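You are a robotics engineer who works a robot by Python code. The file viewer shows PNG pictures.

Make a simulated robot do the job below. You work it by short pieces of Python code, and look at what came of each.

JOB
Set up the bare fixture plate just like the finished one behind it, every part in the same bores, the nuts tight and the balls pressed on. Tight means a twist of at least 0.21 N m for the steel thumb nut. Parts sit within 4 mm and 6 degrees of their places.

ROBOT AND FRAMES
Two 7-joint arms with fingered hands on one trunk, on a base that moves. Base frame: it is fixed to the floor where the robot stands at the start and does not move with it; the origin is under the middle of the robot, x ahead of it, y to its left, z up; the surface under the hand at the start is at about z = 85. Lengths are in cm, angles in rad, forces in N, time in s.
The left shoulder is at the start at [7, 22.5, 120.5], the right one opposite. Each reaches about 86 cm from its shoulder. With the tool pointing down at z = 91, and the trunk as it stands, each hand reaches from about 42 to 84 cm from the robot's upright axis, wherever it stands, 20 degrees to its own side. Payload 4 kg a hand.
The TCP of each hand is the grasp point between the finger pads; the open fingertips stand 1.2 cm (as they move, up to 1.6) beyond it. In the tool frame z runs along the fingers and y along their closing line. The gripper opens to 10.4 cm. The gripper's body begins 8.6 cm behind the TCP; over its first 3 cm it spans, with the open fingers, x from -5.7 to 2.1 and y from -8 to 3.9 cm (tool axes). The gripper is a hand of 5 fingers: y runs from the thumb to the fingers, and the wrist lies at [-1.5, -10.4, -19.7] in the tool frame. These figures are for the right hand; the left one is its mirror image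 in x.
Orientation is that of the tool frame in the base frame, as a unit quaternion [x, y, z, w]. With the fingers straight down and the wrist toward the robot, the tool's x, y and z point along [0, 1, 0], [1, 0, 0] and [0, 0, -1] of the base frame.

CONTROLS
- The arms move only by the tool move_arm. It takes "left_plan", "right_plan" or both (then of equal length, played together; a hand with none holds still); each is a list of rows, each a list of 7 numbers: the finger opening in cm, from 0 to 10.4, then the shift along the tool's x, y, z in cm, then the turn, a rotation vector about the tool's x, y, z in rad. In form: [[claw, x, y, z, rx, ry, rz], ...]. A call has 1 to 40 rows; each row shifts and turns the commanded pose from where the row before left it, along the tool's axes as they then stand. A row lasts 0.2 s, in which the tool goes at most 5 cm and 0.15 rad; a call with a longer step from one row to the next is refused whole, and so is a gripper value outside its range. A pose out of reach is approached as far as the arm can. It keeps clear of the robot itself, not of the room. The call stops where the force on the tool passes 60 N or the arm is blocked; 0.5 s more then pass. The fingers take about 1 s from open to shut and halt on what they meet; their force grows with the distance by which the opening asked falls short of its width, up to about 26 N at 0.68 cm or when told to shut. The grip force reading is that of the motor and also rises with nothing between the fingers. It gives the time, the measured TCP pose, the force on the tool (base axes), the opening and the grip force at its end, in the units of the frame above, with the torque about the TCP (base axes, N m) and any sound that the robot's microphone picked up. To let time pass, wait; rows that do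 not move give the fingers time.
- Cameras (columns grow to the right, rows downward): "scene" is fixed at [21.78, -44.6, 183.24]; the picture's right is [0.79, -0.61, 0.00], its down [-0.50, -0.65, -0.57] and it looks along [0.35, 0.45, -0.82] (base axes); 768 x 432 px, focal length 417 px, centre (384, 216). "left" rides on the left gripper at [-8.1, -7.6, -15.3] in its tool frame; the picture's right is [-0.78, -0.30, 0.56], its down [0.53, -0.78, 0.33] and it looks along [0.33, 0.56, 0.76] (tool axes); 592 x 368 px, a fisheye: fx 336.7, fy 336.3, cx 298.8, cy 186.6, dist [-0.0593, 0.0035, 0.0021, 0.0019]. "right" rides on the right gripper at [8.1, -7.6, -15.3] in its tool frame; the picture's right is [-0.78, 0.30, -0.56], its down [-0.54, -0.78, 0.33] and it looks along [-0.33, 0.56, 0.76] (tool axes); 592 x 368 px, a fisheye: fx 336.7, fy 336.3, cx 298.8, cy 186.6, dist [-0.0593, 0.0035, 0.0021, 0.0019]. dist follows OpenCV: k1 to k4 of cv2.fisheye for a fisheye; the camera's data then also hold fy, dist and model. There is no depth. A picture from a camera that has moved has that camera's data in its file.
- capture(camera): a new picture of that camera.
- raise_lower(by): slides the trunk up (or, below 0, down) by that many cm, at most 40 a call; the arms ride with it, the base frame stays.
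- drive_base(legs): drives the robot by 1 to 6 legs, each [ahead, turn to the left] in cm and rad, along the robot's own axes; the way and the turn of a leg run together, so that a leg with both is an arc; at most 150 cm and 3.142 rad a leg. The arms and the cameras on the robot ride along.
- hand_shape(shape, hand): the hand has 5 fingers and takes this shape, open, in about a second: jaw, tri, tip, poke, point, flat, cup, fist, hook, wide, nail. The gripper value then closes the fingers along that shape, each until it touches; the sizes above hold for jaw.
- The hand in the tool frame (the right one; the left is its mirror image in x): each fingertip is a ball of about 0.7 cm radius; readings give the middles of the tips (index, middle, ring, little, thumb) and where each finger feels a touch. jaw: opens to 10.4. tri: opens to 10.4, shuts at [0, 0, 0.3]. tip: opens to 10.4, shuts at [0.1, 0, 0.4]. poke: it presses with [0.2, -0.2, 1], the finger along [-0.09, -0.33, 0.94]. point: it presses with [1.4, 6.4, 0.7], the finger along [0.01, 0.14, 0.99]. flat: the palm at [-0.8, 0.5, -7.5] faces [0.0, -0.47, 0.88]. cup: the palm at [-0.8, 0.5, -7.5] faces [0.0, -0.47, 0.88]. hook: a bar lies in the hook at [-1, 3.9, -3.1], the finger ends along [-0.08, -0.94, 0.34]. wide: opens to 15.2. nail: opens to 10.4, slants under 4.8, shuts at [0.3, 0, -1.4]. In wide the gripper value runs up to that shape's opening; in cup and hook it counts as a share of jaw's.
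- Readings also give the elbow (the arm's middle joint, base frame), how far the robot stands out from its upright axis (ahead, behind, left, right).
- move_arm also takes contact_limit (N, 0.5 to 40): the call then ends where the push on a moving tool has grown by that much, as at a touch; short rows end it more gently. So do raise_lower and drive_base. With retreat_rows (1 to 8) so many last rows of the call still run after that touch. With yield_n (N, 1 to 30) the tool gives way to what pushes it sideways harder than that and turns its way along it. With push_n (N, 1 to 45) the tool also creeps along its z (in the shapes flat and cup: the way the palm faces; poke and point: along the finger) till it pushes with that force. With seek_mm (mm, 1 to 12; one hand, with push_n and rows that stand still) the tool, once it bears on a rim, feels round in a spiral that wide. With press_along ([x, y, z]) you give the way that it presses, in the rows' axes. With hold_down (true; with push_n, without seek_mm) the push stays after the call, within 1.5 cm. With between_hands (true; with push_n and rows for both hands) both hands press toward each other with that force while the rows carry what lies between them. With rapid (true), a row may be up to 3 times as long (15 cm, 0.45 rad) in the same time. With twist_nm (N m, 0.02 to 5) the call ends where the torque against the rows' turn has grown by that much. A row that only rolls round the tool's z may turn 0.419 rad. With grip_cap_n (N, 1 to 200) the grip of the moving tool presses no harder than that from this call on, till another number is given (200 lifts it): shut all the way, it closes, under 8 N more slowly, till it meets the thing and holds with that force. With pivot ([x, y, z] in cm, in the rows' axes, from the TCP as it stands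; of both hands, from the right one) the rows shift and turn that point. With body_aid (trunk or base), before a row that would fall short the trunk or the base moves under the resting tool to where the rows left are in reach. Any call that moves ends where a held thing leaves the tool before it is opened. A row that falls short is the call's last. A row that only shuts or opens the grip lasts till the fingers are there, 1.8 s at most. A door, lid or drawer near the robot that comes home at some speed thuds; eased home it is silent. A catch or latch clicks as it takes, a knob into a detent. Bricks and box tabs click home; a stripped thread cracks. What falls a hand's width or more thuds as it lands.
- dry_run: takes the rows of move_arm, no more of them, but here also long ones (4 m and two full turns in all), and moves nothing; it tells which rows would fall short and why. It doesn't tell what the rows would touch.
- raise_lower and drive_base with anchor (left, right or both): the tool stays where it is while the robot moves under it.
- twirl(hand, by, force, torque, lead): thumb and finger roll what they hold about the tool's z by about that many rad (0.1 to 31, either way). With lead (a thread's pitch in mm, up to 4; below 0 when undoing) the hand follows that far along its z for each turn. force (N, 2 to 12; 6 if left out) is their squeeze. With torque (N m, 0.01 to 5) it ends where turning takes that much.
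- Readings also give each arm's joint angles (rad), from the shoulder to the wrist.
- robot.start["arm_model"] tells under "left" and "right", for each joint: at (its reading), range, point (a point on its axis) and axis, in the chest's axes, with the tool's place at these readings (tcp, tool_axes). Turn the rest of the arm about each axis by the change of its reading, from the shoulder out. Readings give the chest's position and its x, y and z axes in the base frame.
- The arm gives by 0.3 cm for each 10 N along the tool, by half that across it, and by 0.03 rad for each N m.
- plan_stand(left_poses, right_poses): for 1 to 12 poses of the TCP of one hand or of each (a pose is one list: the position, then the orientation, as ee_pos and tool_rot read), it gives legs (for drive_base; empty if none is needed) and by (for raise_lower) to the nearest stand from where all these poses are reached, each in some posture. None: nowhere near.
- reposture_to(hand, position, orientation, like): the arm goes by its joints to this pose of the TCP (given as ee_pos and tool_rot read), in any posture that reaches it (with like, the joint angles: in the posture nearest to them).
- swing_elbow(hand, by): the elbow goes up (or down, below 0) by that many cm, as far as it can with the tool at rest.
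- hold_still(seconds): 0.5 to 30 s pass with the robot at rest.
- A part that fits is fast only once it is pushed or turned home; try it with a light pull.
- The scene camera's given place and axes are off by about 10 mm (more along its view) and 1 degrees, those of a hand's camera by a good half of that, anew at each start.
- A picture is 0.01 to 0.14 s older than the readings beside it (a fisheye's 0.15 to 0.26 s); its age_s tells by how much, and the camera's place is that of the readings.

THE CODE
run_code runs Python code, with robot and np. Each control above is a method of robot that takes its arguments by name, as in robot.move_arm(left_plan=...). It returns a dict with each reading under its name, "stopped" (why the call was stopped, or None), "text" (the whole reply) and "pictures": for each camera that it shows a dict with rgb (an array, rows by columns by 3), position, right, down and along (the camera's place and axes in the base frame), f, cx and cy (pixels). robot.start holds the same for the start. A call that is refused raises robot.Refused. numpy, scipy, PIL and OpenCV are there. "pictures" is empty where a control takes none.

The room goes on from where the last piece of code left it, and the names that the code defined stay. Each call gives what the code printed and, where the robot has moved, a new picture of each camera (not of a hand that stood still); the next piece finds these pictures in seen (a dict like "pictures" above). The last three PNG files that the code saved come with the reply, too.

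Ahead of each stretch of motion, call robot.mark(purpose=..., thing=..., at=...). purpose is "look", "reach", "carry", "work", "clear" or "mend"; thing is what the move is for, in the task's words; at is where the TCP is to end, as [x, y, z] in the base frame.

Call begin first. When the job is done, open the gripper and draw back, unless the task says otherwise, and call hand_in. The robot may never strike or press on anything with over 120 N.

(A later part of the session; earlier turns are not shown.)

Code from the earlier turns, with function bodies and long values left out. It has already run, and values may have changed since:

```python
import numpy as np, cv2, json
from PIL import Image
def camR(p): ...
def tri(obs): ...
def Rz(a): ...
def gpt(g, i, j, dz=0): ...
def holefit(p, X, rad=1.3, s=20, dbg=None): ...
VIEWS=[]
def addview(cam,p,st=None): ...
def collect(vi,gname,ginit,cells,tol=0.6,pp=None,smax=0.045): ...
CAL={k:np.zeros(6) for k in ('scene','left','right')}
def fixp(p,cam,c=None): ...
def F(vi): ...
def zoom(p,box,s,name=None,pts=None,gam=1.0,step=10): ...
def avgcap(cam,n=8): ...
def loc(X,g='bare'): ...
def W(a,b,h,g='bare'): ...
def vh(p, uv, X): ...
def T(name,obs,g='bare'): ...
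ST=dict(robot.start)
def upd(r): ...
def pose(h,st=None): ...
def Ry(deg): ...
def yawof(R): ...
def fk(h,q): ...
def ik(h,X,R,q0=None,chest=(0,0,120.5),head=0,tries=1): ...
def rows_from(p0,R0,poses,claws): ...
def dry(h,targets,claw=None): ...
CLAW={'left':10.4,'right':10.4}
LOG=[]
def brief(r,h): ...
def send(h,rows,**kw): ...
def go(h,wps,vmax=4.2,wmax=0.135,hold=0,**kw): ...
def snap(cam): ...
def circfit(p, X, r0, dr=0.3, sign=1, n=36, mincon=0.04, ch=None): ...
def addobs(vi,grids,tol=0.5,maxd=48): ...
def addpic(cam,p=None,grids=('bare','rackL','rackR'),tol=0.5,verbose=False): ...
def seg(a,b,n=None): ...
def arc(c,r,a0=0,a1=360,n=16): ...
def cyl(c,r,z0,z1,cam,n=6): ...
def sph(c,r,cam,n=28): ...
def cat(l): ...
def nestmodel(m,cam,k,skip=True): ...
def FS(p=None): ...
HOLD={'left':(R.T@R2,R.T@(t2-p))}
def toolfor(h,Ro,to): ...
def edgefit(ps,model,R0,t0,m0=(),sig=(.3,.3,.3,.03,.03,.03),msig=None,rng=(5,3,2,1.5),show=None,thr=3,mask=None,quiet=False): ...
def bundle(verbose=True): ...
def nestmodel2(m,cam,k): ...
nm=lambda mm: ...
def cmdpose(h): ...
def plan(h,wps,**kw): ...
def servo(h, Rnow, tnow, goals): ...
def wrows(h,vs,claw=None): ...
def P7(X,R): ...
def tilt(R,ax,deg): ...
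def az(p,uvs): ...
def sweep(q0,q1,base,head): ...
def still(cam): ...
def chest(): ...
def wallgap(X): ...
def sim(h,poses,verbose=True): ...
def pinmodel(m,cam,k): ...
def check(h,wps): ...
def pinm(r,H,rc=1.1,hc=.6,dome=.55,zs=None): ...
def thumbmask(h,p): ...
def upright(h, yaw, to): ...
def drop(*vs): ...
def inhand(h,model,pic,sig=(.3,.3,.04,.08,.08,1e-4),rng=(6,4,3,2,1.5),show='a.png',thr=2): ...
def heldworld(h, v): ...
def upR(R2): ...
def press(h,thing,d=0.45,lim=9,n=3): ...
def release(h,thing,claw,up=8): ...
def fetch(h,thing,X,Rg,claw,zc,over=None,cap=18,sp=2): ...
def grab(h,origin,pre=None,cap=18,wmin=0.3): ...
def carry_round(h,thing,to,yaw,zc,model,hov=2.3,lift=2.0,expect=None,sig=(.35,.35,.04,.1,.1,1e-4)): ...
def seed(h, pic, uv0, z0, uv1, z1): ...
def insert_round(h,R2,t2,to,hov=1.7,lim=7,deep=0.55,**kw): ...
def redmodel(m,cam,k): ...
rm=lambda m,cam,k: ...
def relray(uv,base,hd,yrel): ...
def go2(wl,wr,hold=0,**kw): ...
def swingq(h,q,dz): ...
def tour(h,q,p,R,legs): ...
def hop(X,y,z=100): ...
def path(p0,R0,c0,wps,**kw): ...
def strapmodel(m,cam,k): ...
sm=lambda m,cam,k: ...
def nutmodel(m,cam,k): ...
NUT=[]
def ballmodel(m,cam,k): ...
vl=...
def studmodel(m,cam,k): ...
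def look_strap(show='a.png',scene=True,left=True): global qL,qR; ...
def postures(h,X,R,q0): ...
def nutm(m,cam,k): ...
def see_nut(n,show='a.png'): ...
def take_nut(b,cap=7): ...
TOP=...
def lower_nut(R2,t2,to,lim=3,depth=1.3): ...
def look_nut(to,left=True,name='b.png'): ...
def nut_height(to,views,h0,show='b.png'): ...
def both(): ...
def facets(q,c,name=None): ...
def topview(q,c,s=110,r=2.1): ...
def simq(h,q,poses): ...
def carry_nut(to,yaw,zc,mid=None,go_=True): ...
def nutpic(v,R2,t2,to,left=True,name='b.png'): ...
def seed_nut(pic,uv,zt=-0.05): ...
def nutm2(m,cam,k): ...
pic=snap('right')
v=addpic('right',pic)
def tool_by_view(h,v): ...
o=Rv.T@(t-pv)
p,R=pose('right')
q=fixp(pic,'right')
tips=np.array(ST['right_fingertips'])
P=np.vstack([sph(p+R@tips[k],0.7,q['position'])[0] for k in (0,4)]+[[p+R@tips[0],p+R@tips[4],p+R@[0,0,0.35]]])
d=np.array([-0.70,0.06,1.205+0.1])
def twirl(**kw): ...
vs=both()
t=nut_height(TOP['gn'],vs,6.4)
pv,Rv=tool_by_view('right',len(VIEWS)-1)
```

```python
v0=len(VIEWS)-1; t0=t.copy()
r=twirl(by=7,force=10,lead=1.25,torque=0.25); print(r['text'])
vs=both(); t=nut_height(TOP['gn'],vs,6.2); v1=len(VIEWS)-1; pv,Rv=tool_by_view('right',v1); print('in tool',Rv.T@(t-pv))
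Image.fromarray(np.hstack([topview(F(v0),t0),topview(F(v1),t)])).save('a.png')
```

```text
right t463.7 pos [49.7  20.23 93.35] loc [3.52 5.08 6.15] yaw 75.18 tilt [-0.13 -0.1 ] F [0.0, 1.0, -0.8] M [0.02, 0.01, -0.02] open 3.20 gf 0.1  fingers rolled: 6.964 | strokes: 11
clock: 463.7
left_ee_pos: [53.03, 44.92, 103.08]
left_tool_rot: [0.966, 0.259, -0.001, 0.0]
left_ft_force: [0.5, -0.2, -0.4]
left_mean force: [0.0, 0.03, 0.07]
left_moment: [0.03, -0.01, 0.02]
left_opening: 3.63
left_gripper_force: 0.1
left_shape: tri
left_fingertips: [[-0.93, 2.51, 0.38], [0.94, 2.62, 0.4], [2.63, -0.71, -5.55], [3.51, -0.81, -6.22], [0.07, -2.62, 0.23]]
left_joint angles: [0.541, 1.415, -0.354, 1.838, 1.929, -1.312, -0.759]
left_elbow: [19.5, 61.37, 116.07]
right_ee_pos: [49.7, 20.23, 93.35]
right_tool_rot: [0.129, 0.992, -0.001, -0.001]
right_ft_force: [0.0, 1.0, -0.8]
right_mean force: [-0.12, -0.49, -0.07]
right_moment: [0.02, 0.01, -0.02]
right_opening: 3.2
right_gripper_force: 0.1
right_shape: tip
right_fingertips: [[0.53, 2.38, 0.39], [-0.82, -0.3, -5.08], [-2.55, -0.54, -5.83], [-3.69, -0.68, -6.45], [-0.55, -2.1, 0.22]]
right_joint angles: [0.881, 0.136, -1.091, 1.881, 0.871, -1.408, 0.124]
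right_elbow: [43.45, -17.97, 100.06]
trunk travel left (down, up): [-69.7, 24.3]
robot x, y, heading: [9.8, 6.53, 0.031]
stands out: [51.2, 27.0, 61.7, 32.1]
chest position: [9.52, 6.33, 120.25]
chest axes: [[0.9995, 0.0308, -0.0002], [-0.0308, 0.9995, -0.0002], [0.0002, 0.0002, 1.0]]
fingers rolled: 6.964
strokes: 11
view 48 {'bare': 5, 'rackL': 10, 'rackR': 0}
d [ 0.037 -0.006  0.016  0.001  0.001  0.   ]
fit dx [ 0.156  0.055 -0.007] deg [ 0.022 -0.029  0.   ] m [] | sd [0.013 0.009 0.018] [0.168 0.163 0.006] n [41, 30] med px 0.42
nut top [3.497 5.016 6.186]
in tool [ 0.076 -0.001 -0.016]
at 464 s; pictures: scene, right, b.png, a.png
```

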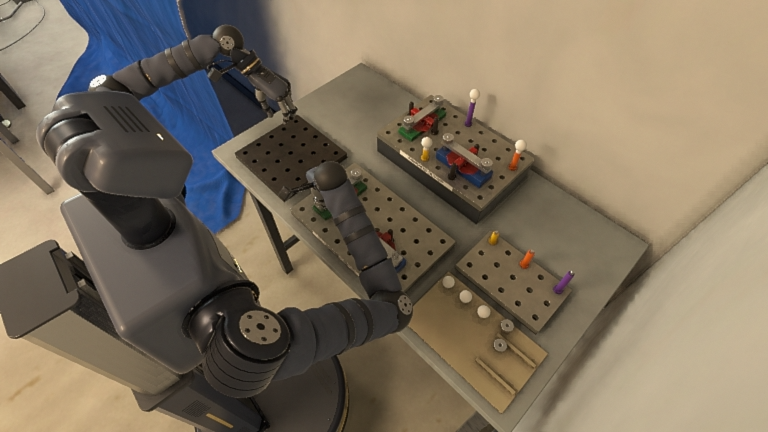

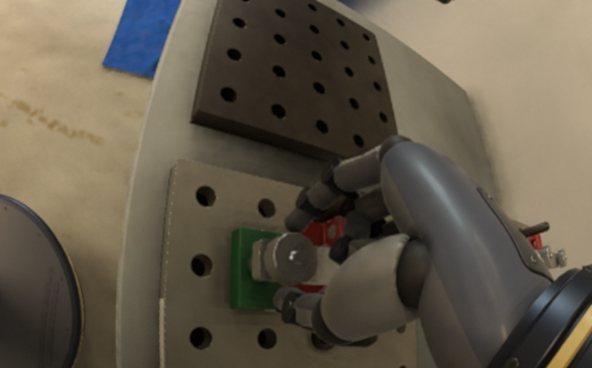

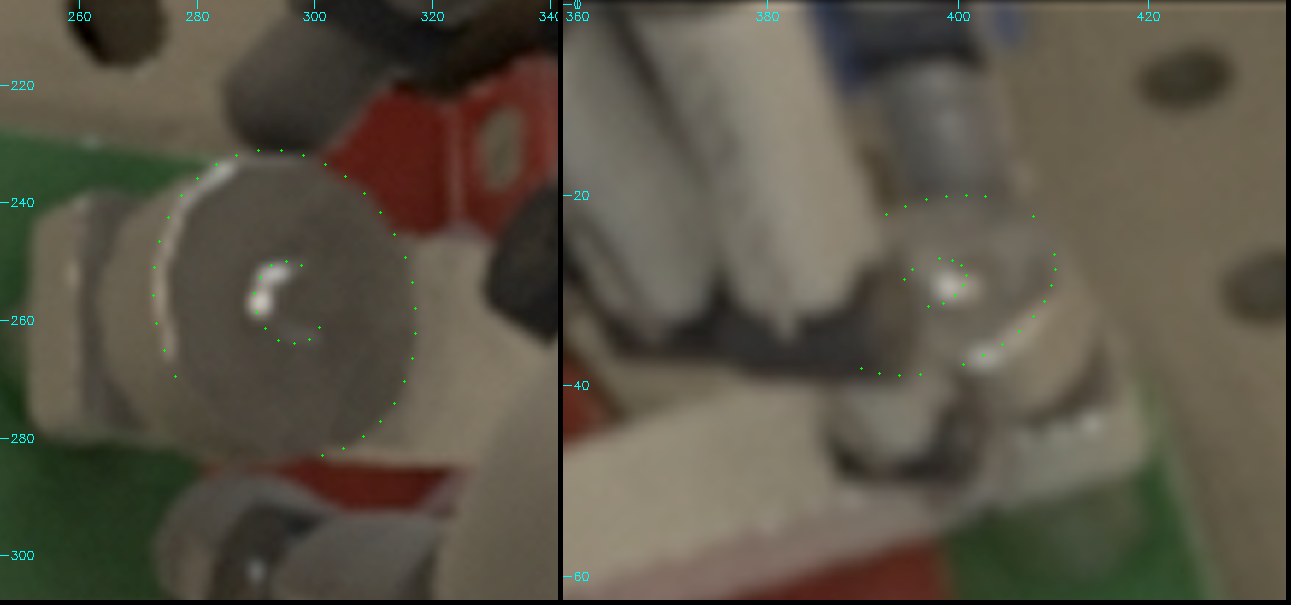

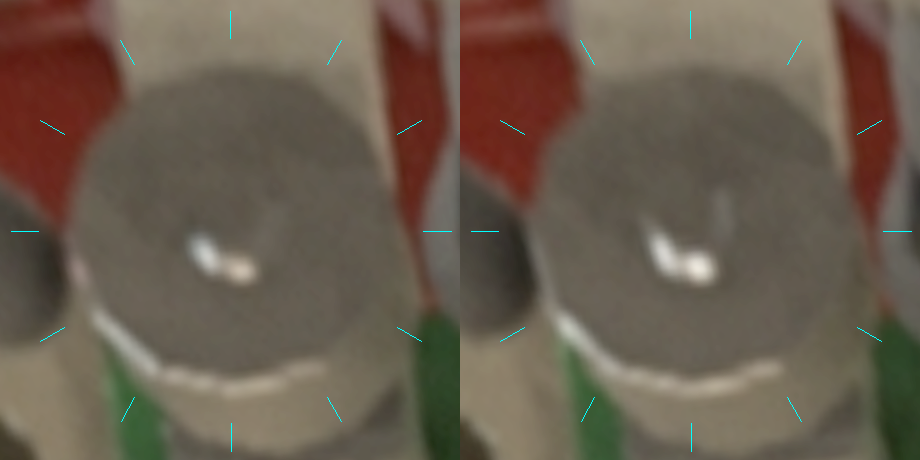

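```python
def state(r):
    p,R=pose('right'); Fm=np.array(ST.get('right_mean force',ST['right_ft_force'])); 
    print('yaw %.1f loc %s Ftool %s M %s open %.2f gf %.1f tips %s touch %s %s'%(yawof(R),loc(p).round(2),(R.T@Fm).round(1),ST['right_moment'],ST['right_opening'],ST['right_gripper_force'],[ST['right_fingertips'][k] for k in ([0,4] if ST['right_shape']=='tip' else [0,1,2,4])],[l for l in r['text'].split('\n') if l.startswith('right_touch')],r['stopped'] or ''))
def mv(rows,**kw):
    r=upd(robot.move_arm(right_plan=rows,**kw)); CLAW['right']=rows[-1][0]; LOG.append(r); state(r); return r
robot.mark(purpose='work',thing='thumb nut',at=pose('right')[0].tolist())
r=mv([[0,0.05,0,0,0,0,0],[0,0,0,0,0,0,0],[0,0,0,0,0,0,0]],grip_cap_n=13)
for i in range(7):
    r=mv([[0,0,0,0,0,0,0.1],[0,0,0,0,0,0,0],[0,0,0,0,0,0,0]])
    tp=np.array(ST['right_fingertips'])
    if r['stopped'] or ST['right_moment'][2]>0.27 or ST['right_opening']<1.9 or max(abs(tp[0,0]),abs(tp[4,0]))>0.95: break
```

```text
yaw 75.2 loc [3.49 5.12 6.12] Ftool [ 0.1 -1.3  0.2] M [0.0, 0.04, -0.01] open 2.58 gf 13.5 tips [[-0.07, 2.13, 0.32], [-0.03, -1.79, 0.36]] touch ['right_touch: [[-0.02, 1.7, 0.28], -, -, -, [-0.11, -1.2, 0.31]]'] 
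yaw 69.0 loc [3.42 5.13 6.02] Ftool [ 0.4 -1.1 -0.1] M [-0.04, 0.04, 0.0] open 2.54 gf 13.0 tips [[-0.07, 2.13, 0.32], [-0.08, -1.8, 0.31]] touch ['right_touch: [[0.09, 1.73, 0.25], -, -, -, [-0.21, -1.27, 0.28]]'] 
yaw 63.7 loc [3.47 5.09 6.17] Ftool [ 1.3 -1.8 -0.2] M [-0.02, 0.01, 0.03] open 2.52 gf 12.9 tips [[-0.04, 1.95, 0.27], [-0.2, -1.79, 0.32]] touch ['right_touch: [[0.15, 1.59, 0.25], -, -, -, [-0.27, -1.32, 0.2]]'] 
yaw 58.0 loc [3.48 5.1  6.14] Ftool [ 0.5 -1.2 -0.1] M [0.01, 0.01, 0.09] open 2.49 gf 12.8 tips [[-0.04, 1.95, 0.27], [-0.32, -1.76, 0.27]] touch ['right_touch: [[0.09, 1.55, 0.35], -, -, -, [-0.29, -1.15, 0.28]]'] 
yaw 52.3 loc [3.47 5.11 6.16] Ftool [-0.2 -0.9  0.2] M [0.02, -0.01, 0.11] open 2.47 gf 12.3 tips [[0.1, 2.06, 0.35], [-0.33, -1.7, 0.33]] touch ['right_touch: [[0.08, 1.56, 0.27], -, -, -, [-0.2, -1.25, 0.27]]'] 
yaw 46.6 loc [3.49 5.11 6.17] Ftool [-1.1 -0.6 -0.1] M [0.02, 0.02, 0.15] open 2.47 gf 13.5 tips [[0.1, 2.06, 0.35], [-0.21, -1.65, 0.27]] touch ['right_touch: [[0.07, 1.57, 0.3], -, -, -, [-0.24, -1.21, 0.28]]'] 
yaw 41.1 loc [3.49 5.1  6.18] Ftool [-0.7 -1.2 -0.1] M [-0.01, 0.0, 0.21] open 2.47 gf 12.9 tips [[0.1, 2.06, 0.35], [-0.21, -1.65, 0.27]] touch ['right_touch: [[0.13, 1.5, 0.24], -, -, -, [-0.07, -1.17, 0.3]]'] 
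yaw 35.2 loc [3.7  5.47 6.31] Ftool [-2.9 -1.5 -0.3] M [-0.03, -0.03, 0.08] open 2.33 gf 13.1 tips [[-0.02, 1.84, 0.29], [0.22, -1.79, 0.32]] touch ['right_touch: [[0.2, 1.59, 0.29], -, -, -, [0.43, -1.2, 0.25]]']
at 471 s; pictures: scene, right
```

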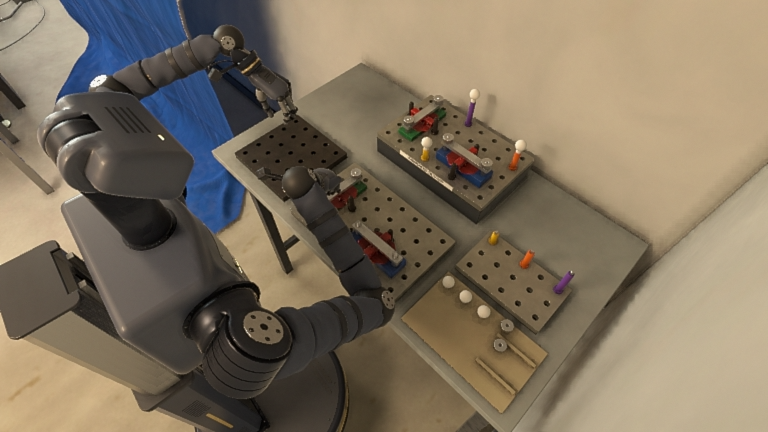

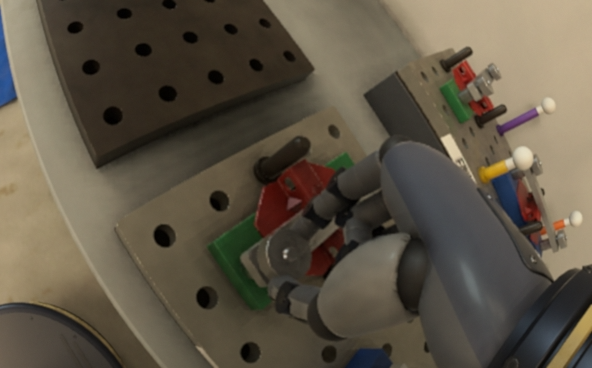

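```python
for r in LOG[-8:]:
    print(r['clock'],r['right_ee_pos'],r['right_joint angles'],r['right_elbow'],r['chest position'],r.get('right joints allow a turn about the tool\'s z of'),[l for l in r['text'].split('\n') if 'allow' in l])
print(cmdpose('right')[0],loc(cmdpose('right')[0]),yawof(cmdpose('right')[1]))
vs=both(); t=nut_height(TOP['gn'],vs,6.2); v2=len(VIEWS)-1; pv,Rv=tool_by_view('right',v2); print('in tool',Rv.T@(t-pv))
Image.fromarray(np.hstack([topview(F(v1),t),topview(F(v2),t)])).save('a.png')
```

```text
465.4 [49.68, 20.19, 93.32] [0.881, 0.136, -1.093, 1.881, 0.871, -1.408, 0.124] [43.45, -17.97, 100.06] [9.51, 6.32, 120.24] [1.222, -2.443] ["right joints allow a turn about the tool's z of: [1.222, -2.443]"]
466.1 [49.61, 20.17, 93.22] [0.866, 0.129, -1.098, 1.909, 0.787, -1.438, 0.241] [43.16, -17.56, 99.51] [9.49, 6.32, 120.25] [1.047, -2.443] ["right joints allow a turn about the tool's z of: [1.047, -2.443]"]
466.8 [49.65, 20.22, 93.37] [0.855, 0.115, -1.103, 1.927, 0.712, -1.475, 0.346] [43.02, -17.15, 99.24] [9.5, 6.33, 120.24] [1.047, -2.618] ["right joints allow a turn about the tool's z of: [1.047, -2.618]"]
467.5 [49.66, 20.21, 93.34] [0.841, 0.103, -1.11, 1.946, 0.639, -1.511, 0.443] [42.29, -16.71, 98.86] [9.49, 6.33, 120.25] [0.873, -2.618] ["right joints allow a turn about the tool's z of: [0.873, -2.618]"]
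468.4 [49.66, 20.2, 93.36] [0.833, 0.086, -1.121, 1.96, 0.562, -1.56, 0.539] [42.55, -16.02, 98.68] [9.53, 6.33, 120.24] [0.873, -2.793] ["right joints allow a turn about the tool's z of: [0.873, -2.793]"]
469.1 [49.68, 20.2, 93.37] [0.82, 0.065, -1.129, 1.969, 0.492, -1.611, 0.632] [42.21, -15.34, 98.16] [9.54, 6.31, 120.25] [0.698, -2.967] ["right joints allow a turn about the tool's z of: [0.698, -2.967]"]
469.9 [49.67, 20.21, 93.38] [0.81, 0.044, -1.138, 1.972, 0.426, -1.662, 0.716] [41.51, -14.97, 97.78] [9.52, 6.31, 120.24] [0.524, -2.967] ["right joints allow a turn about the tool's z of: [0.524, -2.967]"]
470.9 [49.93, 19.87, 93.51] [0.799, 0.021, -1.145, 1.972, 0.361, -1.721, 0.798] [41.25, -14.18, 97.85] [9.82, 6.08, 120.11] [0.524, -3.142] ["right joints allow a turn about the tool's z of: [0.524, -3.142]"]
[49.638 20.226 93.415] [3.455 5.078 6.21 ] 34.910645667866625
view 49 {'bare': 6, 'rackL': 12, 'rackR': 0}
d [-0.122 -0.101 -0.11   0.002 -0.001 -0.004]
fit dx [ 0.117  0.125 -0.004] deg [-0.08  -0.035 -0.   ] m [] | sd [0.015 0.011 0.024] [0.169 0.167 0.006] n [30, 45] med px 0.54
nut top [3.469 4.937 6.187]
in tool [0.372 0.035 0.169]
at 471 s; pictures: scene, b.png, a.png
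```

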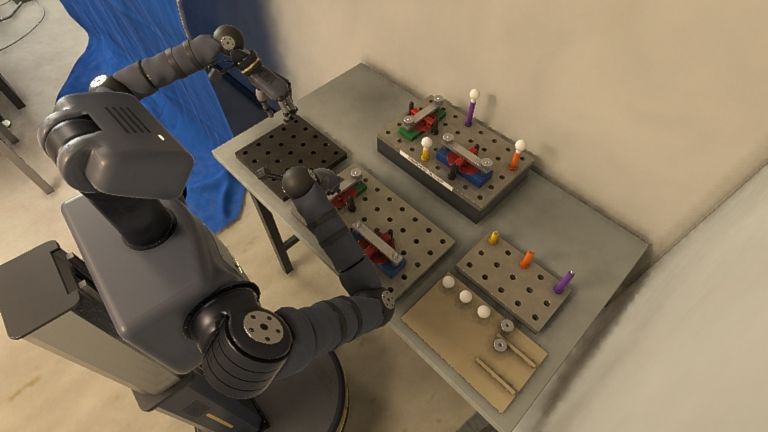

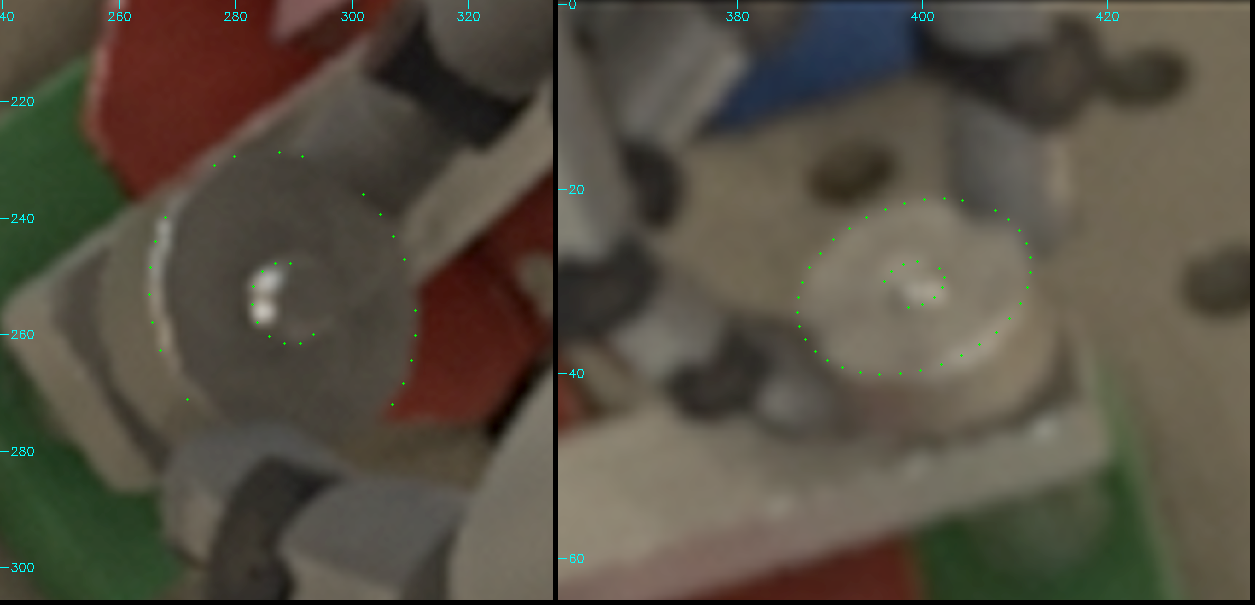

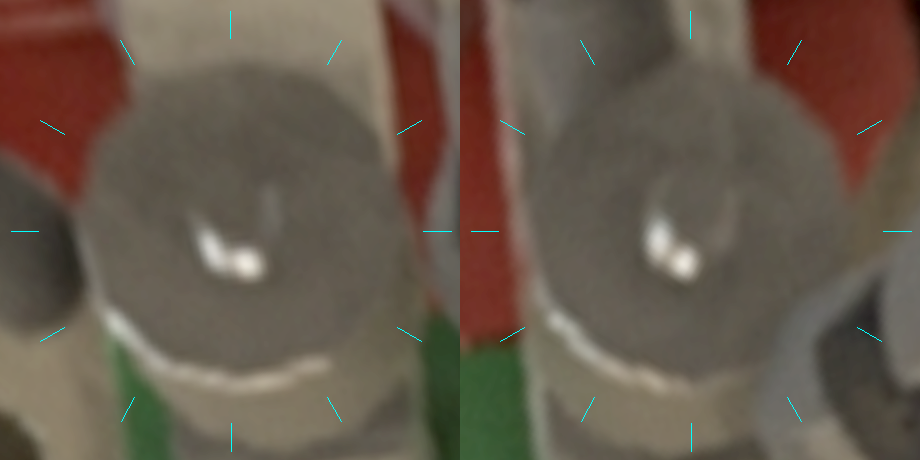

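```python
for r in LOG[-40:]:
    if 'chest position' in r: print(r['clock'],r['chest position'],r['chest axes'][2],r['left_ee_pos'],r['right_ee_pos'],r['right_joint angles'][5],r['robot x, y, heading'],r['trunk travel left (down, up)'])
r=snap('right'); print({k:v for k,v in robot.capture(camera='scene').items() if k not in('pictures',)})
```

```text
168.6 [9.74, 6.3, 120.17] [0.0002, 0.0, 1.0] [53.14, 44.92, 103.14] [56.55, -24.82, 88.05] -1.302 [9.8, 6.52, 0.031] [-69.7, 24.3]
173.6 [9.75, 6.33, 120.2] [0.0002, 0.0002, 1.0] [53.14, 44.94, 103.13] [55.9, 21.06, 95.55] -1.454 [9.8, 6.52, 0.031] [-69.7, 24.3]
176.0 [9.75, 6.34, 120.2] [0.0003, 0.0003, 1.0] [53.15, 44.96, 103.12] [56.18, 21.15, 93.75] -1.431 [9.8, 6.52, 0.031] [-69.7, 24.3]
178.0 [9.73, 6.34, 120.2] [0.0001, 0.0003, 1.0] [53.13, 44.95, 103.12] [56.22, 21.3, 92.18] -1.407 [9.8, 6.52, 0.031] [-69.7, 24.3]
179.5 [9.73, 6.33, 120.2] [0.0001, 0.0002, 1.0] [53.13, 44.95, 103.13] [56.21, 21.28, 92.17] -1.408 [9.8, 6.52, 0.031] [-69.7, 24.3]
185.8 [9.73, 6.31, 120.2] [0.0001, 0.0, 1.0] [53.13, 44.93, 103.14] [60.53, -42.54, 89.12] -1.939 [9.8, 6.52, 0.031] [-69.7, 24.3]
188.0 [9.74, 6.3, 120.2] [0.0002, 0.0, 1.0] [53.13, 44.93, 103.14] [60.2, -42.49, 87.76] -1.916 [9.8, 6.52, 0.031] [-69.7, 24.3]
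193.1 [9.61, 6.33, 120.46] [0.0002, 0.0002, 1.0] [53.14, 44.94, 103.13] [53.74, 0.83, 96.63] -1.866 [9.8, 6.53, 0.031] [-69.7, 24.3]
196.7 [9.58, 6.33, 120.45] [0.0, 0.0001, 1.0] [53.11, 44.94, 103.13] [53.95, 0.58, 93.4] -1.754 [9.8, 6.53, 0.031] [-69.8, 24.2]
198.2 [9.59, 6.34, 120.46] [0.0, 0.0002, 1.0] [53.12, 44.94, 103.14] [53.98, 0.58, 93.45] -1.754 [9.8, 6.53, 0.031] [-69.8, 24.2]
199.9 [9.6, 6.31, 120.46] [0.0001, 0.0, 1.0] [53.13, 44.93, 103.14] [53.22, -11.36, 97.51] -1.407 [9.8, 6.53, 0.031] [-69.8, 24.2]
205.2 [9.67, 6.26, 120.34] [0.0, 0.0, 1.0] [53.12, 44.93, 103.15] [51.14, -26.06, 88.61] -1.386 [9.8, 6.53, 0.031] [-69.8, 24.2]
207.4 [9.68, 6.26, 120.34] [0.0001, 0.0001, 1.0] [53.13, 44.93, 103.14] [51.2, -26.21, 87.03] -1.346 [9.8, 6.53, 0.031] [-69.8, 24.2]
211.8 [9.54, 6.31, 120.3] [0.0002, 0.0001, 1.0] [53.14, 44.94, 103.15] [62.59, 22.03, 95.64] -1.335 [9.8, 6.53, 0.031] [-69.8, 24.2]
214.3 [9.53, 6.32, 120.3] [0.0001, 0.0002, 1.0] [53.13, 44.95, 103.13] [62.77, 22.16, 93.78] -1.3 [9.8, 6.53, 0.031] [-69.7, 24.3]
250.3 [9.53, 6.32, 120.3] [0.0001, 0.0002, 1.0] [53.13, 44.95, 103.13] [62.74, 22.03, 93.52] -1.297 [9.8, 6.53, 0.031] [-69.7, 24.3]
311.9 [9.54, 6.32, 120.3] [0.0002, 0.0002, 1.0] [53.14, 44.95, 103.13] [62.77, 22.08, 93.22] -1.292 [9.79, 6.53, 0.031] [-69.7, 24.3]
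346.0 [9.59, 6.23, 120.24] [0.0003, 0.0003, 1.0] [53.15, 44.96, 103.13] [62.61, 21.29, 92.97] -1.525 [9.8, 6.53, 0.031] [-69.7, 24.3]
354.4 [9.58, 6.23, 120.2] [0.0002, 0.0003, 1.0] [53.14, 44.95, 103.13] [62.67, 22.25, 93.31] -1.257 [9.8, 6.53, 0.031] [-69.7, 24.3]
355.7 [9.57, 6.22, 120.2] [0.0001, 0.0002, 1.0] [53.13, 44.95, 103.13] [62.69, 22.14, 93.25] -1.258 [9.8, 6.53, 0.031] [-69.7, 24.3]
357.7 [9.55, 6.22, 120.2] [-0.0001, 0.0002, 1.0] [53.11, 44.95, 103.15] [62.48, 22.24, 93.27] -1.26 [9.79, 6.53, 0.031] [-69.7, 24.3]
361.2 [9.56, 6.36, 120.25] [-0.0007, 0.0009, 1.0] [52.93, 44.99, 103.0] [62.26, 22.88, 93.54] -1.292 [9.8, 6.53, 0.031] [-69.8, 24.2]
363.1 [9.71, 6.32, 120.25] [0.0002, 0.0002, 1.0] [53.03, 44.89, 102.97] [61.87, 22.98, 99.27] -1.407 [9.8, 6.53, 0.031] [-69.8, 24.2]
364.0 [9.71, 6.32, 120.26] [0.0002, 0.0002, 1.0] [53.02, 44.9, 102.95] [61.88, 22.98, 99.24] -1.527 [9.8, 6.53, 0.031] [-69.8, 24.2]
368.2 [9.5, 6.3, 120.22] [0.0001, -0.0001, 1.0] [53.02, 44.87, 102.99] [53.28, -32.46, 88.63] -1.094 [9.8, 6.53, 0.031] [-69.8, 24.2]
370.7 [9.51, 6.31, 120.22] [0.0001, 0.0, 1.0] [53.02, 44.88, 102.98] [52.78, -32.22, 87.12] -1.07 [9.8, 6.53, 0.031] [-69.8, 24.2]
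375.2 [9.51, 6.35, 120.25] [0.0001, 0.0004, 1.0] [53.02, 44.91, 102.97] [49.88, 20.16, 95.87] -1.449 [9.8, 6.53, 0.031] [-69.8, 24.2]
377.0 [9.45, 6.34, 120.24] [-0.0004, 0.0003, 1.0] [53.14, 44.97, 103.05] [48.89, 20.48, 95.28] -1.452 [9.8, 6.53, 0.031] [-69.7, 24.3]
378.5 [9.51, 6.34, 120.25] [0.0001, 0.0002, 1.0] [53.19, 44.96, 103.03] [48.95, 20.43, 95.22] -1.45 [9.8, 6.53, 0.031] [-69.7, 24.3]
379.4 [9.51, 6.34, 120.25] [0.0001, 0.0003, 1.0] [53.19, 44.96, 103.03] [49.58, 20.12, 93.95] -1.419 [9.8, 6.53, 0.031] [-69.7, 24.3]
439.0 [9.51, 6.33, 120.25] [0.0001, 0.0002, 1.0] [53.19, 44.96, 103.03] [49.59, 20.16, 93.45] -1.41 [9.8, 6.53, 0.031] [-69.7, 24.3]
463.7 [9.52, 6.33, 120.25] [0.0002, 0.0002, 1.0] [53.03, 44.92, 103.08] [49.7, 20.23, 93.35] -1.408 [9.8, 6.53, 0.031] [-69.7, 24.3]
465.4 [9.51, 6.32, 120.24] [0.0001, 0.0, 1.0] [53.02, 44.91, 103.09] [49.68, 20.19, 93.32] -1.408 [9.8, 6.53, 0.031] [-69.7, 24.3]
466.1 [9.49, 6.32, 120.25] [-0.0001, 0.0001, 1.0] [53.0, 44.91, 103.1] [49.61, 20.17, 93.22] -1.438 [9.8, 6.53, 0.031] [-69.7, 24.3]
466.8 [9.5, 6.33, 120.24] [0.0, 0.0002, 1.0] [53.01, 44.92, 103.09] [49.65, 20.22, 93.37] -1.475 [9.8, 6.53, 0.031] [-69.7, 24.3]
467.5 [9.49, 6.33, 120.25] [0.0, 0.0002, 1.0] [53.01, 44.92, 103.1] [49.66, 20.21, 93.34] -1.511 [9.8, 6.53, 0.031] [-69.7, 24.3]
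468.4 [9.53, 6.33, 120.24] [0.0003, 0.0002, 1.0] [53.04, 44.91, 103.08] [49.66, 20.2, 93.36] -1.56 [9.8, 6.53, 0.031] [-69.7, 24.3]
469.1 [9.54, 6.31, 120.25] [0.0004, 0.0, 1.0] [53.05, 44.9, 103.08] [49.68, 20.2, 93.37] -1.611 [9.8, 6.53, 0.031] [-69.7, 24.3]
469.9 [9.52, 6.31, 120.24] [0.0002, 0.0, 1.0] [53.03, 44.9, 103.08] [49.67, 20.21, 93.38] -1.662 [9.8, 6.53, 0.031] [-69.7, 24.3]
470.9 [9.82, 6.08, 120.11] [0.0006, -0.0014, 1.0] [53.17, 44.8, 103.1] [49.93, 19.87, 93.51] -1.721 [9.8, 6.53, 0.029] [-69.7, 24.3]
{'stopped': None, 'text': 'taken', 'taken': ''}
at 471 s; pictures: none, as the robot has not moved
```

```python
print(LOG[-1]['right_ft_force'],LOG[-1]['right_mean force'],LOG[-1]['left_ft_force'])
r=upd(robot.hold_still(seconds=0.5)); LOG.append(r); state(r); print(r['text'])
```

```text
[1.3, -5.9, 1.1] [0.45, -3.28, 0.26] [-0.6, -0.6, 0.3]
yaw 35.0 loc [3.68 5.42 6.29] Ftool [-6.5 -2.3 -0.6] M [0.0, 0.0, 0.07] open 2.35 gf 13.7 tips [[-0.02, 1.84, 0.29], [0.16, -1.6, 0.27]] touch ['right_touch: [[0.2, 1.5, 0.3], -, -, -, [0.27, -1.04, 0.27]]'] 
clock: 471.4
left_ee_pos: [53.1, 44.93, 102.99]
left_tool_rot: [0.966, 0.259, 0.0, -0.001]
left_ft_force: [-0.7, -0.5, 0.1]
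left_mean force: [-0.19, -0.03, -0.02]
left_moment: [-0.06, -0.01, 0.04]
left_opening: 3.63
left_gripper_force: 0.1
left_shape: tri
left_fingertips: [[-0.93, 2.51, 0.38], [0.94, 2.62, 0.4], [2.63, -0.71, -5.55], [3.51, -0.81, -6.22], [0.07, -2.62, 0.23]]
left_joint angles: [0.541, 1.415, -0.354, 1.838, 1.929, -1.312, -0.759]
left_elbow: [19.58, 61.65, 116.24]
right_ee_pos: [49.9, 19.91, 93.5]
right_tool_rot: [0.462, 0.887, -0.002, 0.0]
right_ft_force: [1.2, -6.4, 2.1]
right_mean force: [1.85, -6.6, 0.65]
right_moment: [0.0, 0.0, 0.07]
right_opening: 2.35
right_gripper_force: 13.7
right_shape: tip
right_fingertips: [[-0.02, 1.84, 0.29], [-0.89, -0.22, -5.86], [-2.51, -0.36, -6.54], [-3.72, -0.56, -7.02], [0.16, -1.6, 0.27]]
right_touch: [[0.2, 1.5, 0.3], -, -, -, [0.27, -1.04, 0.27]]
right_joint angles: [0.801, 0.019, -1.147, 1.972, 0.358, -1.726, 0.801]
right_elbow: [41.37, -13.92, 97.91]
trunk travel left (down, up): [-69.7, 24.3]
robot x, y, heading: [9.8, 6.53, 0.031]
stands out: [51.2, 27.0, 61.6, 30.8]
chest position: [9.79, 6.13, 120.11]
chest axes: [[0.9995, 0.0306, -0.0004], [-0.0306, 0.9995, 0.0009], [0.0004, -0.0009, 1.0]]
at 471 s; pictures: scene
```

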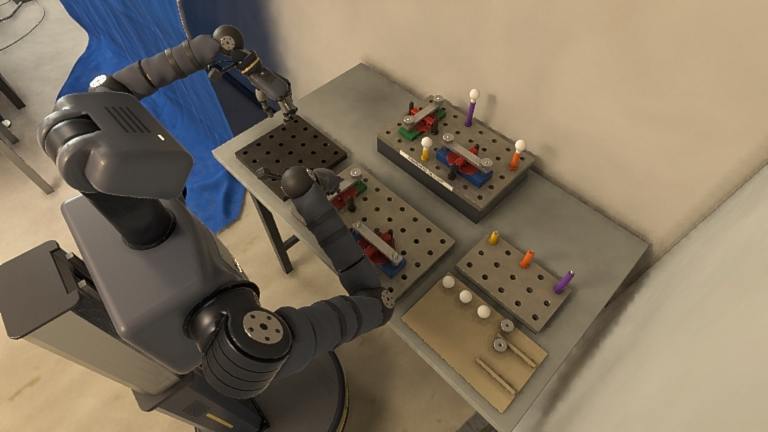

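```python
robot.mark(purpose='clear',thing='thumb nut',at=(pose('right')[0]+[0,0,5]).tolist())
r=mv([[4.0,0,0,0,0,0,0]])
n=2; X=NUT[n]+[0,0,1.5]; pc,Rc=cmdpose('right')
wp=[(np.r_[pc[:2],99.3],Rc,4.2,3),(np.array([59,-14,99.]),Ry(-15),4.2,8),(np.r_[X[:2],94],Ry(-70),4.2,3),(X,Ry(-70),4.2,0,2.5)]
ok=check('right',wp); print(ok)
```

```text
yaw 35.0 loc [3.71 5.5  6.26] Ftool [-0.8 -0.8  0.1] M [-0.02, -0.03, 0.01] open 3.91 gf 0.0 tips [[-0.02, 2.74, 0.34], [0.07, -2.91, 0.33]] touch [] 
end q [ 0.43  0.82 -0.36  1.82  0.26 -1.9   1.48] elbow [ 29.4 -39.1  99.9] min wall gap elbow 17.1 wrist 26.1 err 1.08
21 rows: every row is in reach
True
at 474 s; pictures: scene, right
```

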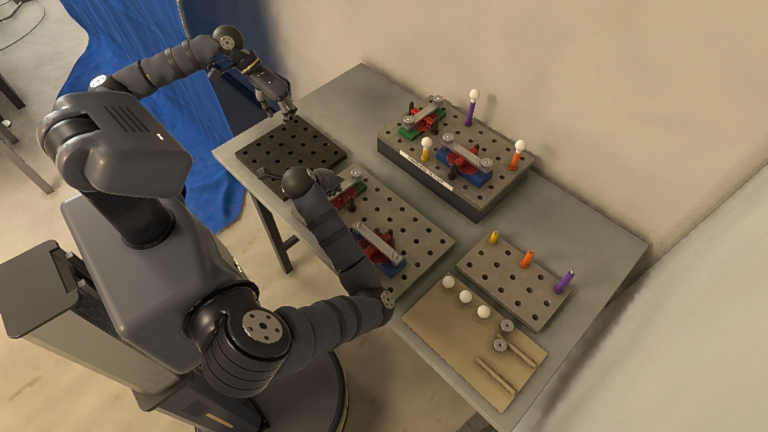

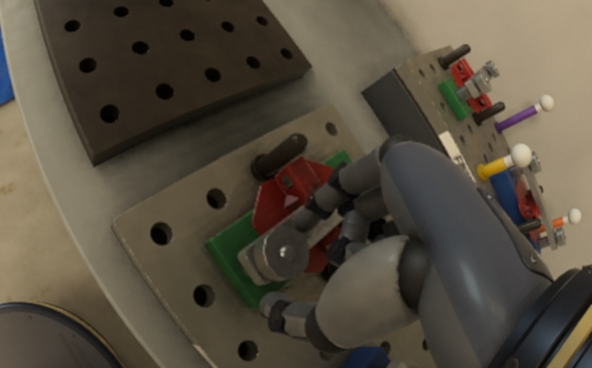

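```python
print('cmd',loc(pc))
robot.mark(purpose='reach',thing='thumb nut',at=NUT[n].tolist())
r=go('right',wp,hold=1); print(ST['right_elbow'],wallgap(np.array(ST['right_elbow'])),ST['right_joint angles'])
b=see_nut(n); print(loc(b),loc(NUT[n]))
```

```text
cmd [3.474 5.021 6.17 ]
  cmd-meas [-0.29  0.44 -0.09]
right t478.3 pos [ 61.6  -36.22  88.72] loc [ 8.04 62.59  1.51] yaw -69.96 tilt [-0.09 -0.13] F [-0.1, -0.4, 0.5] M [0.01, 0.0, 0.01] open 4.08 gf 0.0  right joints allow a turn about the tool's z of: [1.396, -4.363]
[30.61, -43.99, 109.13] 12.509343 [0.775, 1.089, -0.922, 1.824, 0.597, -1.756, 1.806]
fit dx [ 0.153  0.297 -0.004] deg [ 0.045 -0.021  0.   ] m [] | sd [0.009 0.01  0.01 ] [0.114 0.114 0.006] n [50] med px 0.48
nut in tool [ 0.331 -0.277  1.569]
[ 8.299 62.252 -0.056] [ 8.109 62.526 -0.052]
at 478 s; pictures: scene, right, a.png
```

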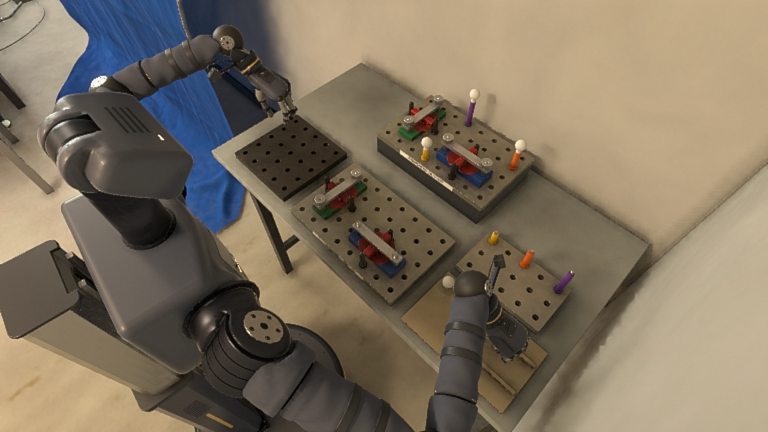

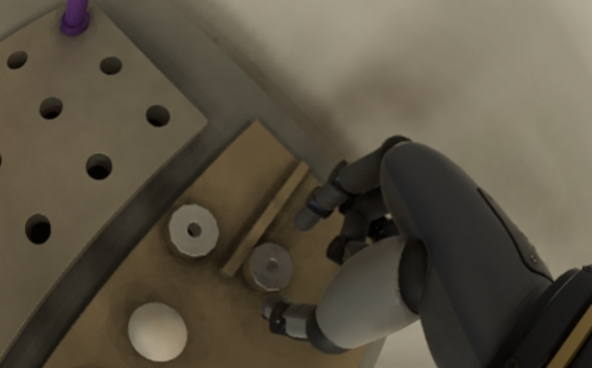

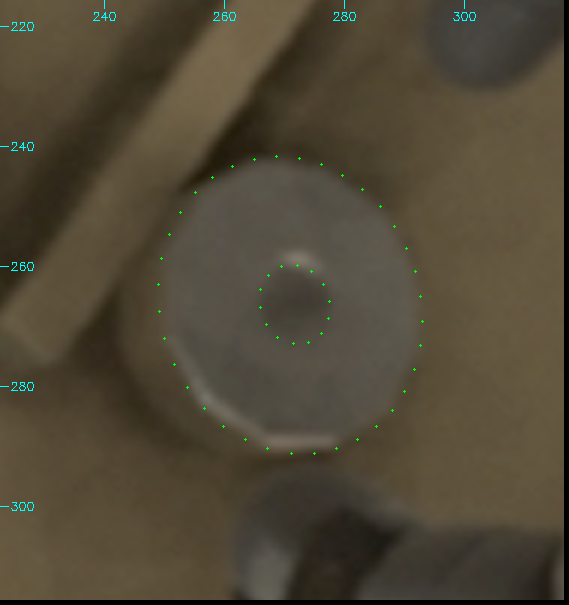

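```python
pic=snap('right'); print({k:v for k,v in pic.items() if k!='rgb'})
v=addpic('right',pic); q=F(v); q0=fixp(pic,'right'); print(q['position']-q0['position'])
p,R=pose('right')
for qq in (q0,q):
  for k in (2,3):
    a,bb,_=edgefit([qq],nutm,np.eye(3),NUT[k] if k==3 else b,sig=(.3,.3,.5,.002,.002,1e-4),rng=(5,3,2,1.5,1.2),show=None,mask=thumbmask('right',qq)); print(k,loc(bb),R.T@(bb-p))
```

```text
{'position': array([ 66.66, -26.3 , 104.06]), 'right': array([-0.627, -0.542,  0.56 ]), 'down': array([-0.769,  0.546, -0.333]), 'along': array([-0.126, -0.639, -0.759]), 'f': 336.7, 'cx': 298.8, 'cy': 186.6, 'fy': 336.3, 'dist': array([-0.059,  0.004,  0.002,  0.002]), 'model': 'fisheye', 'age_s': 0.234}
view 50 {'bare': 0, 'rackL': 0, 'rackR': 5}
d [ 0.237 -0.087 -0.322  0.002  0.     0.003]
[-0.041  0.03   0.406]
fit dx [-0.124 -0.245 -0.456] deg [ 0.009 -0.008  0.   ] m [] | sd [0.021 0.035 0.065] [0.114 0.114 0.006] n [49] med px 0.21
2 [ 8.147 62.488 -0.513] [ 0.132 -0.09   2.026]
fit dx [ 0.066 -0.04  -0.632] deg [ 0.007 -0.006  0.   ] m [] | sd [0.006 0.022 0.055] [0.114 0.114 0.006] n [50] med px 0.18
3 [13.144 60.941 -0.604] [ 5.346 -0.508  2.105]
fit dx [-0.128 -0.236 -0.053] deg [ 0.006 -0.006  0.   ] m [] | sd [0.021 0.035 0.065] [0.114 0.114 0.006] n [49] med px 0.20
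2 [ 8.145 62.478 -0.109] [ 0.131 -0.1    1.623]
fit dx [ 0.066 -0.041 -0.229] deg [ 0.005 -0.008  0.   ] m [] | sd [0.006 0.023 0.055] [0.114 0.114 0.006] n [50] med px 0.19
3 [13.143 60.942 -0.201] [ 5.345 -0.506  1.701]
at 478 s; pictures: none, as the robot has not moved
```

```python
r=upd(robot.hold_still(seconds=0.5))
def see_nut(n,show='a.png'):
    pic=snap('right'); q=fixp(pic,'right')
    a,b,_=edgefit([q],nutm,np.eye(3),NUT[n],sig=(.3,.3,.15,.002,.002,1e-4),rng=(5,3,2,1.5,1.2),show=show,mask=thumbmask('right',q)); p,R=pose('right'); print('nut in tool',R.T@(b-p),loc(b)); return b
b=see_nut(2)
```

```text
fit dx [-0.03   0.028  0.109] deg [ 0.001 -0.001  0.   ] m [] | sd [0.02  0.033 0.059] [0.114 0.114 0.006] n [46] med px 0.25
nut in tool [ 0.093 -0.078  1.476] [ 8.086 62.504  0.058]
at 479 s; pictures: scene, a.png
```

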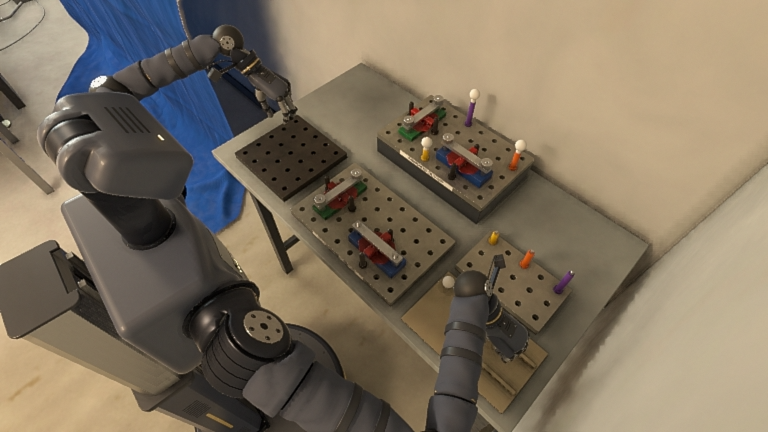

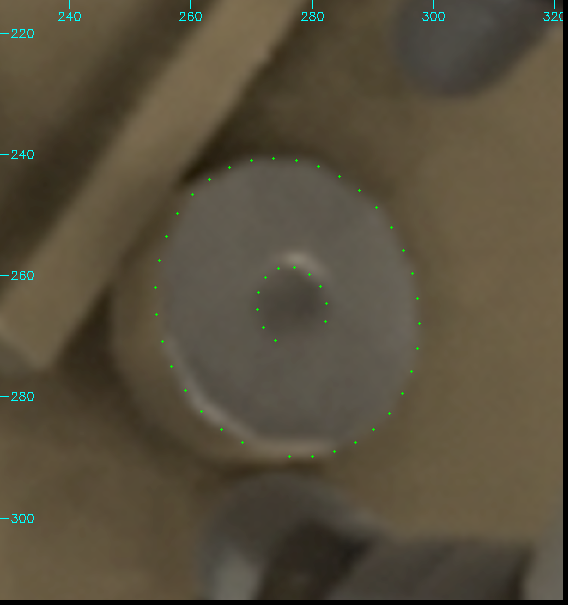

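```python
take_nut(b); inhand('right',nutm,snap('right'),sig=(.2,.2,.1,.01,.01,1e-4),rng=(3,2,1.5,1.2))
def carry_nut(to,yaw,zc,mid=None,go_=True):
    pT,RT=upright('right',yaw,to+[0,0,2.15]); pc,Rc=cmdpose('right')
    if mid is None: wp=[(pc+[0,0,1.2],Rc,0,0,0.9),(np.r_[pc[:2],zc],Rc,0,5)]
    else: wp=[(pc+[0,0,1.2],Rc,0,0,0.9),(pc+[0,0,mid[2]],Rc,0,2),(np.r_[mid[0],zc],Ry(mid[1]),0,5)]
    wp+=[(np.r_[pT[:2],zc],RT,0,2),(pT,RT,0,0,1.5)]
    ok=check('right',wp)
    if not go_: return ok
    if not ok: raise Exception('not in reach')
    robot.mark(purpose='carry',thing='thumb nut',at=(to+[0,0,1.4]).tolist())
    r=go('right',wp,hold=3); print(ST['right_elbow'])
    pic=snap('right'); v=addpic('right',pic); inhand('right',nutm,pic,sig=(.2,.2,.04,.04,.04,1e-4),rng=(4,3,2,1.5)); return v,heldworld('right',v)
print(TOP['bl'],TOP['br'],ST['right_elbow'])
for yaw in (20,35,50): print(yaw,carry_nut(TOP['bl'],yaw,99.5,mid=([58,-16],-25,6),go_=False))
```

```text
right t481.3 pos [ 61.7  -36.08  87.03] loc [ 8.16 62.47 -0.18] yaw -69.96 tilt [ 0.02 -0.11] F [-0.9, -0.2, 0.4] M [-0.02, 0.0, 0.0] open 2.24 gf 7.0  right_touch: [[0.0, 1.16, 0.4], -, -, -, [-0.03, -1.61, 0.29]] | right joints allow a turn about the tool's z of: [1.396, -4.363]
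Traceback (most recent call last):
  File "code126", line 2, in <module>
    take_nut(b); inhand('right',nutm,snap('right'),sig=(.2,.2,.1,.01,.01,1e-4),rng=(3,2,1.5,1.2))
    ~~~~~~~~^^^
  File "code90", line 5, in take_nut
    if r['stopped'] or ST['right_opening']<2.3: raise Exception('grip failed')
                                                ^^^^^^^^^^^^^^^^^^^^^^^^^^^^^^
Exception: grip failed
at 481 s; pictures: scene, right
```

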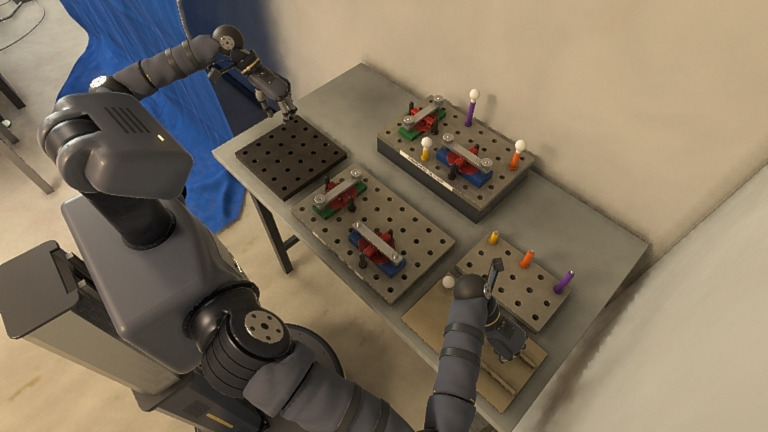

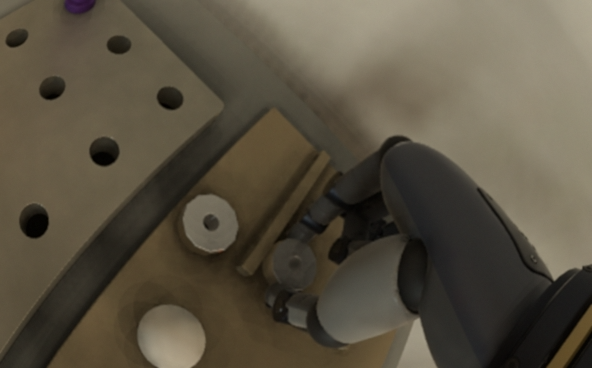

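```python
p,R=pose('right'); HOLD['right']=(R.T,R.T@(b-p)); print(HOLD['right'][1],ST['right_fingertips'])
inhand('right',nutm,snap('right'),sig=(.2,.2,.1,.01,.01,1e-4),rng=(4,3,2,1.5,1.2))
def take_nut(b,cap=7):
    p,R=pose('right'); o=R.T@(b-p); d=o-np.array([0,-0.05,-0.1]); c=CLAW['right']
    r=send('right',[[c,d[0]*.6,d[1]*.6,d[2]*.3,0,0,0],[c,d[0]*.4,d[1]*.4,d[2]*.42,0,0,0],[c-.3,0,0,d[2]*.28,0,0,0],[0,0,0,0,0,0,0],[0,0,0,0,0,0,0]],grip_cap_n=cap)
    if r['stopped'] or ST['right_opening']<2.0: raise Exception('grip failed')
    p,R=pose('right'); HOLD['right']=(R.T,R.T@(b-p)); print('  ',HOLD['right'][1],ST['right_fingertips'])
    inhand('right',nutm,snap('right'),sig=(.2,.2,.08,.01,.01,1e-4),rng=(4,3,2,1.5,1.2))
def carry_nut(to,yaw,zc,mid=None,go_=True):
    pT,RT=upright('right',yaw,to+[0,0,2.15]); pc,Rc=cmdpose('right')
    if mid is None: wp=[(pc+[0,0,1.2],Rc,0,0,0.9),(np.r_[pc[:2],zc],Rc,0,5)]
    else: wp=[(pc+[0,0,1.2],Rc,0,0,0.9),(pc+[0,0,mid[2]],Rc,0,2),(np.r_[mid[0],zc],Ry(mid[1]),0,5)]
    wp+=[(np.r_[pT[:2],zc],RT,0,2),(pT,RT,0,0,1.5)]
    ok=check('right',wp)
    if not go_: return ok
    if not ok: raise Exception('not in reach')
    robot.mark(purpose='carry',thing='thumb nut',at=(to+[0,0,1.4]).tolist())
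    r=go('right',wp,hold=3); print(ST['right_elbow'])
    pic=snap('right'); v=addpic('right',pic); inhand('right',nutm,pic,sig=(.2,.2,.04,.04,.04,1e-4),rng=(4,3,2,1.5)); return v,heldworld('right',v)
print(TOP['bl'],TOP['br'],ST['right_elbow'])
for yaw in (20,35,50): print(yaw,carry_nut(TOP['bl'],yaw,99.5,mid=([58,-16],-25,6),go_=False))
```

```text
[-0.078  0.013 -0.234] [[0.09, 1.65, 0.39], [-0.89, -0.29, -5.25], [-2.5, -0.76, -6.05], [-3.61, -0.85, -6.71], [0.06, -2.15, 0.27]]
fit dx [-0.046  0.249  0.002] deg [-0.115  0.071  0.   ] m [] | sd [0.023 0.039 0.062] [0.466 0.502 0.006] n [36] med px 0.31
  in tool [-0.035 -0.237 -0.236] axis deg [0.086 0.029]
[52.838  7.212 94.918] [54.637 -5.865 94.918] [31.09, -43.69, 108.24]
end q [ 1.07  0.42 -1.22  2.21  0.63 -1.72  1.16] elbow [ 45.1 -26.9 106. ] min wall gap elbow 12.2 wrist 26.1 err 0.00
18 rows: every row is in reach
20 True
end q [ 1.06  0.49 -1.18  2.2   0.75 -1.54  0.9 ] elbow [ 44.2 -29.1 106.2] min wall gap elbow 12.2 wrist 26.1 err 0.00
20 rows: every row is in reach
35 True
end q [ 1.06  0.54 -1.15  2.17  0.9  -1.38  0.6 ] elbow [ 43.6 -30.7 106.5] min wall gap elbow 12.2 wrist 26.1 err 0.00
22 rows: every row is in reach
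50 True
at 481 s; pictures: scene, a.png
```

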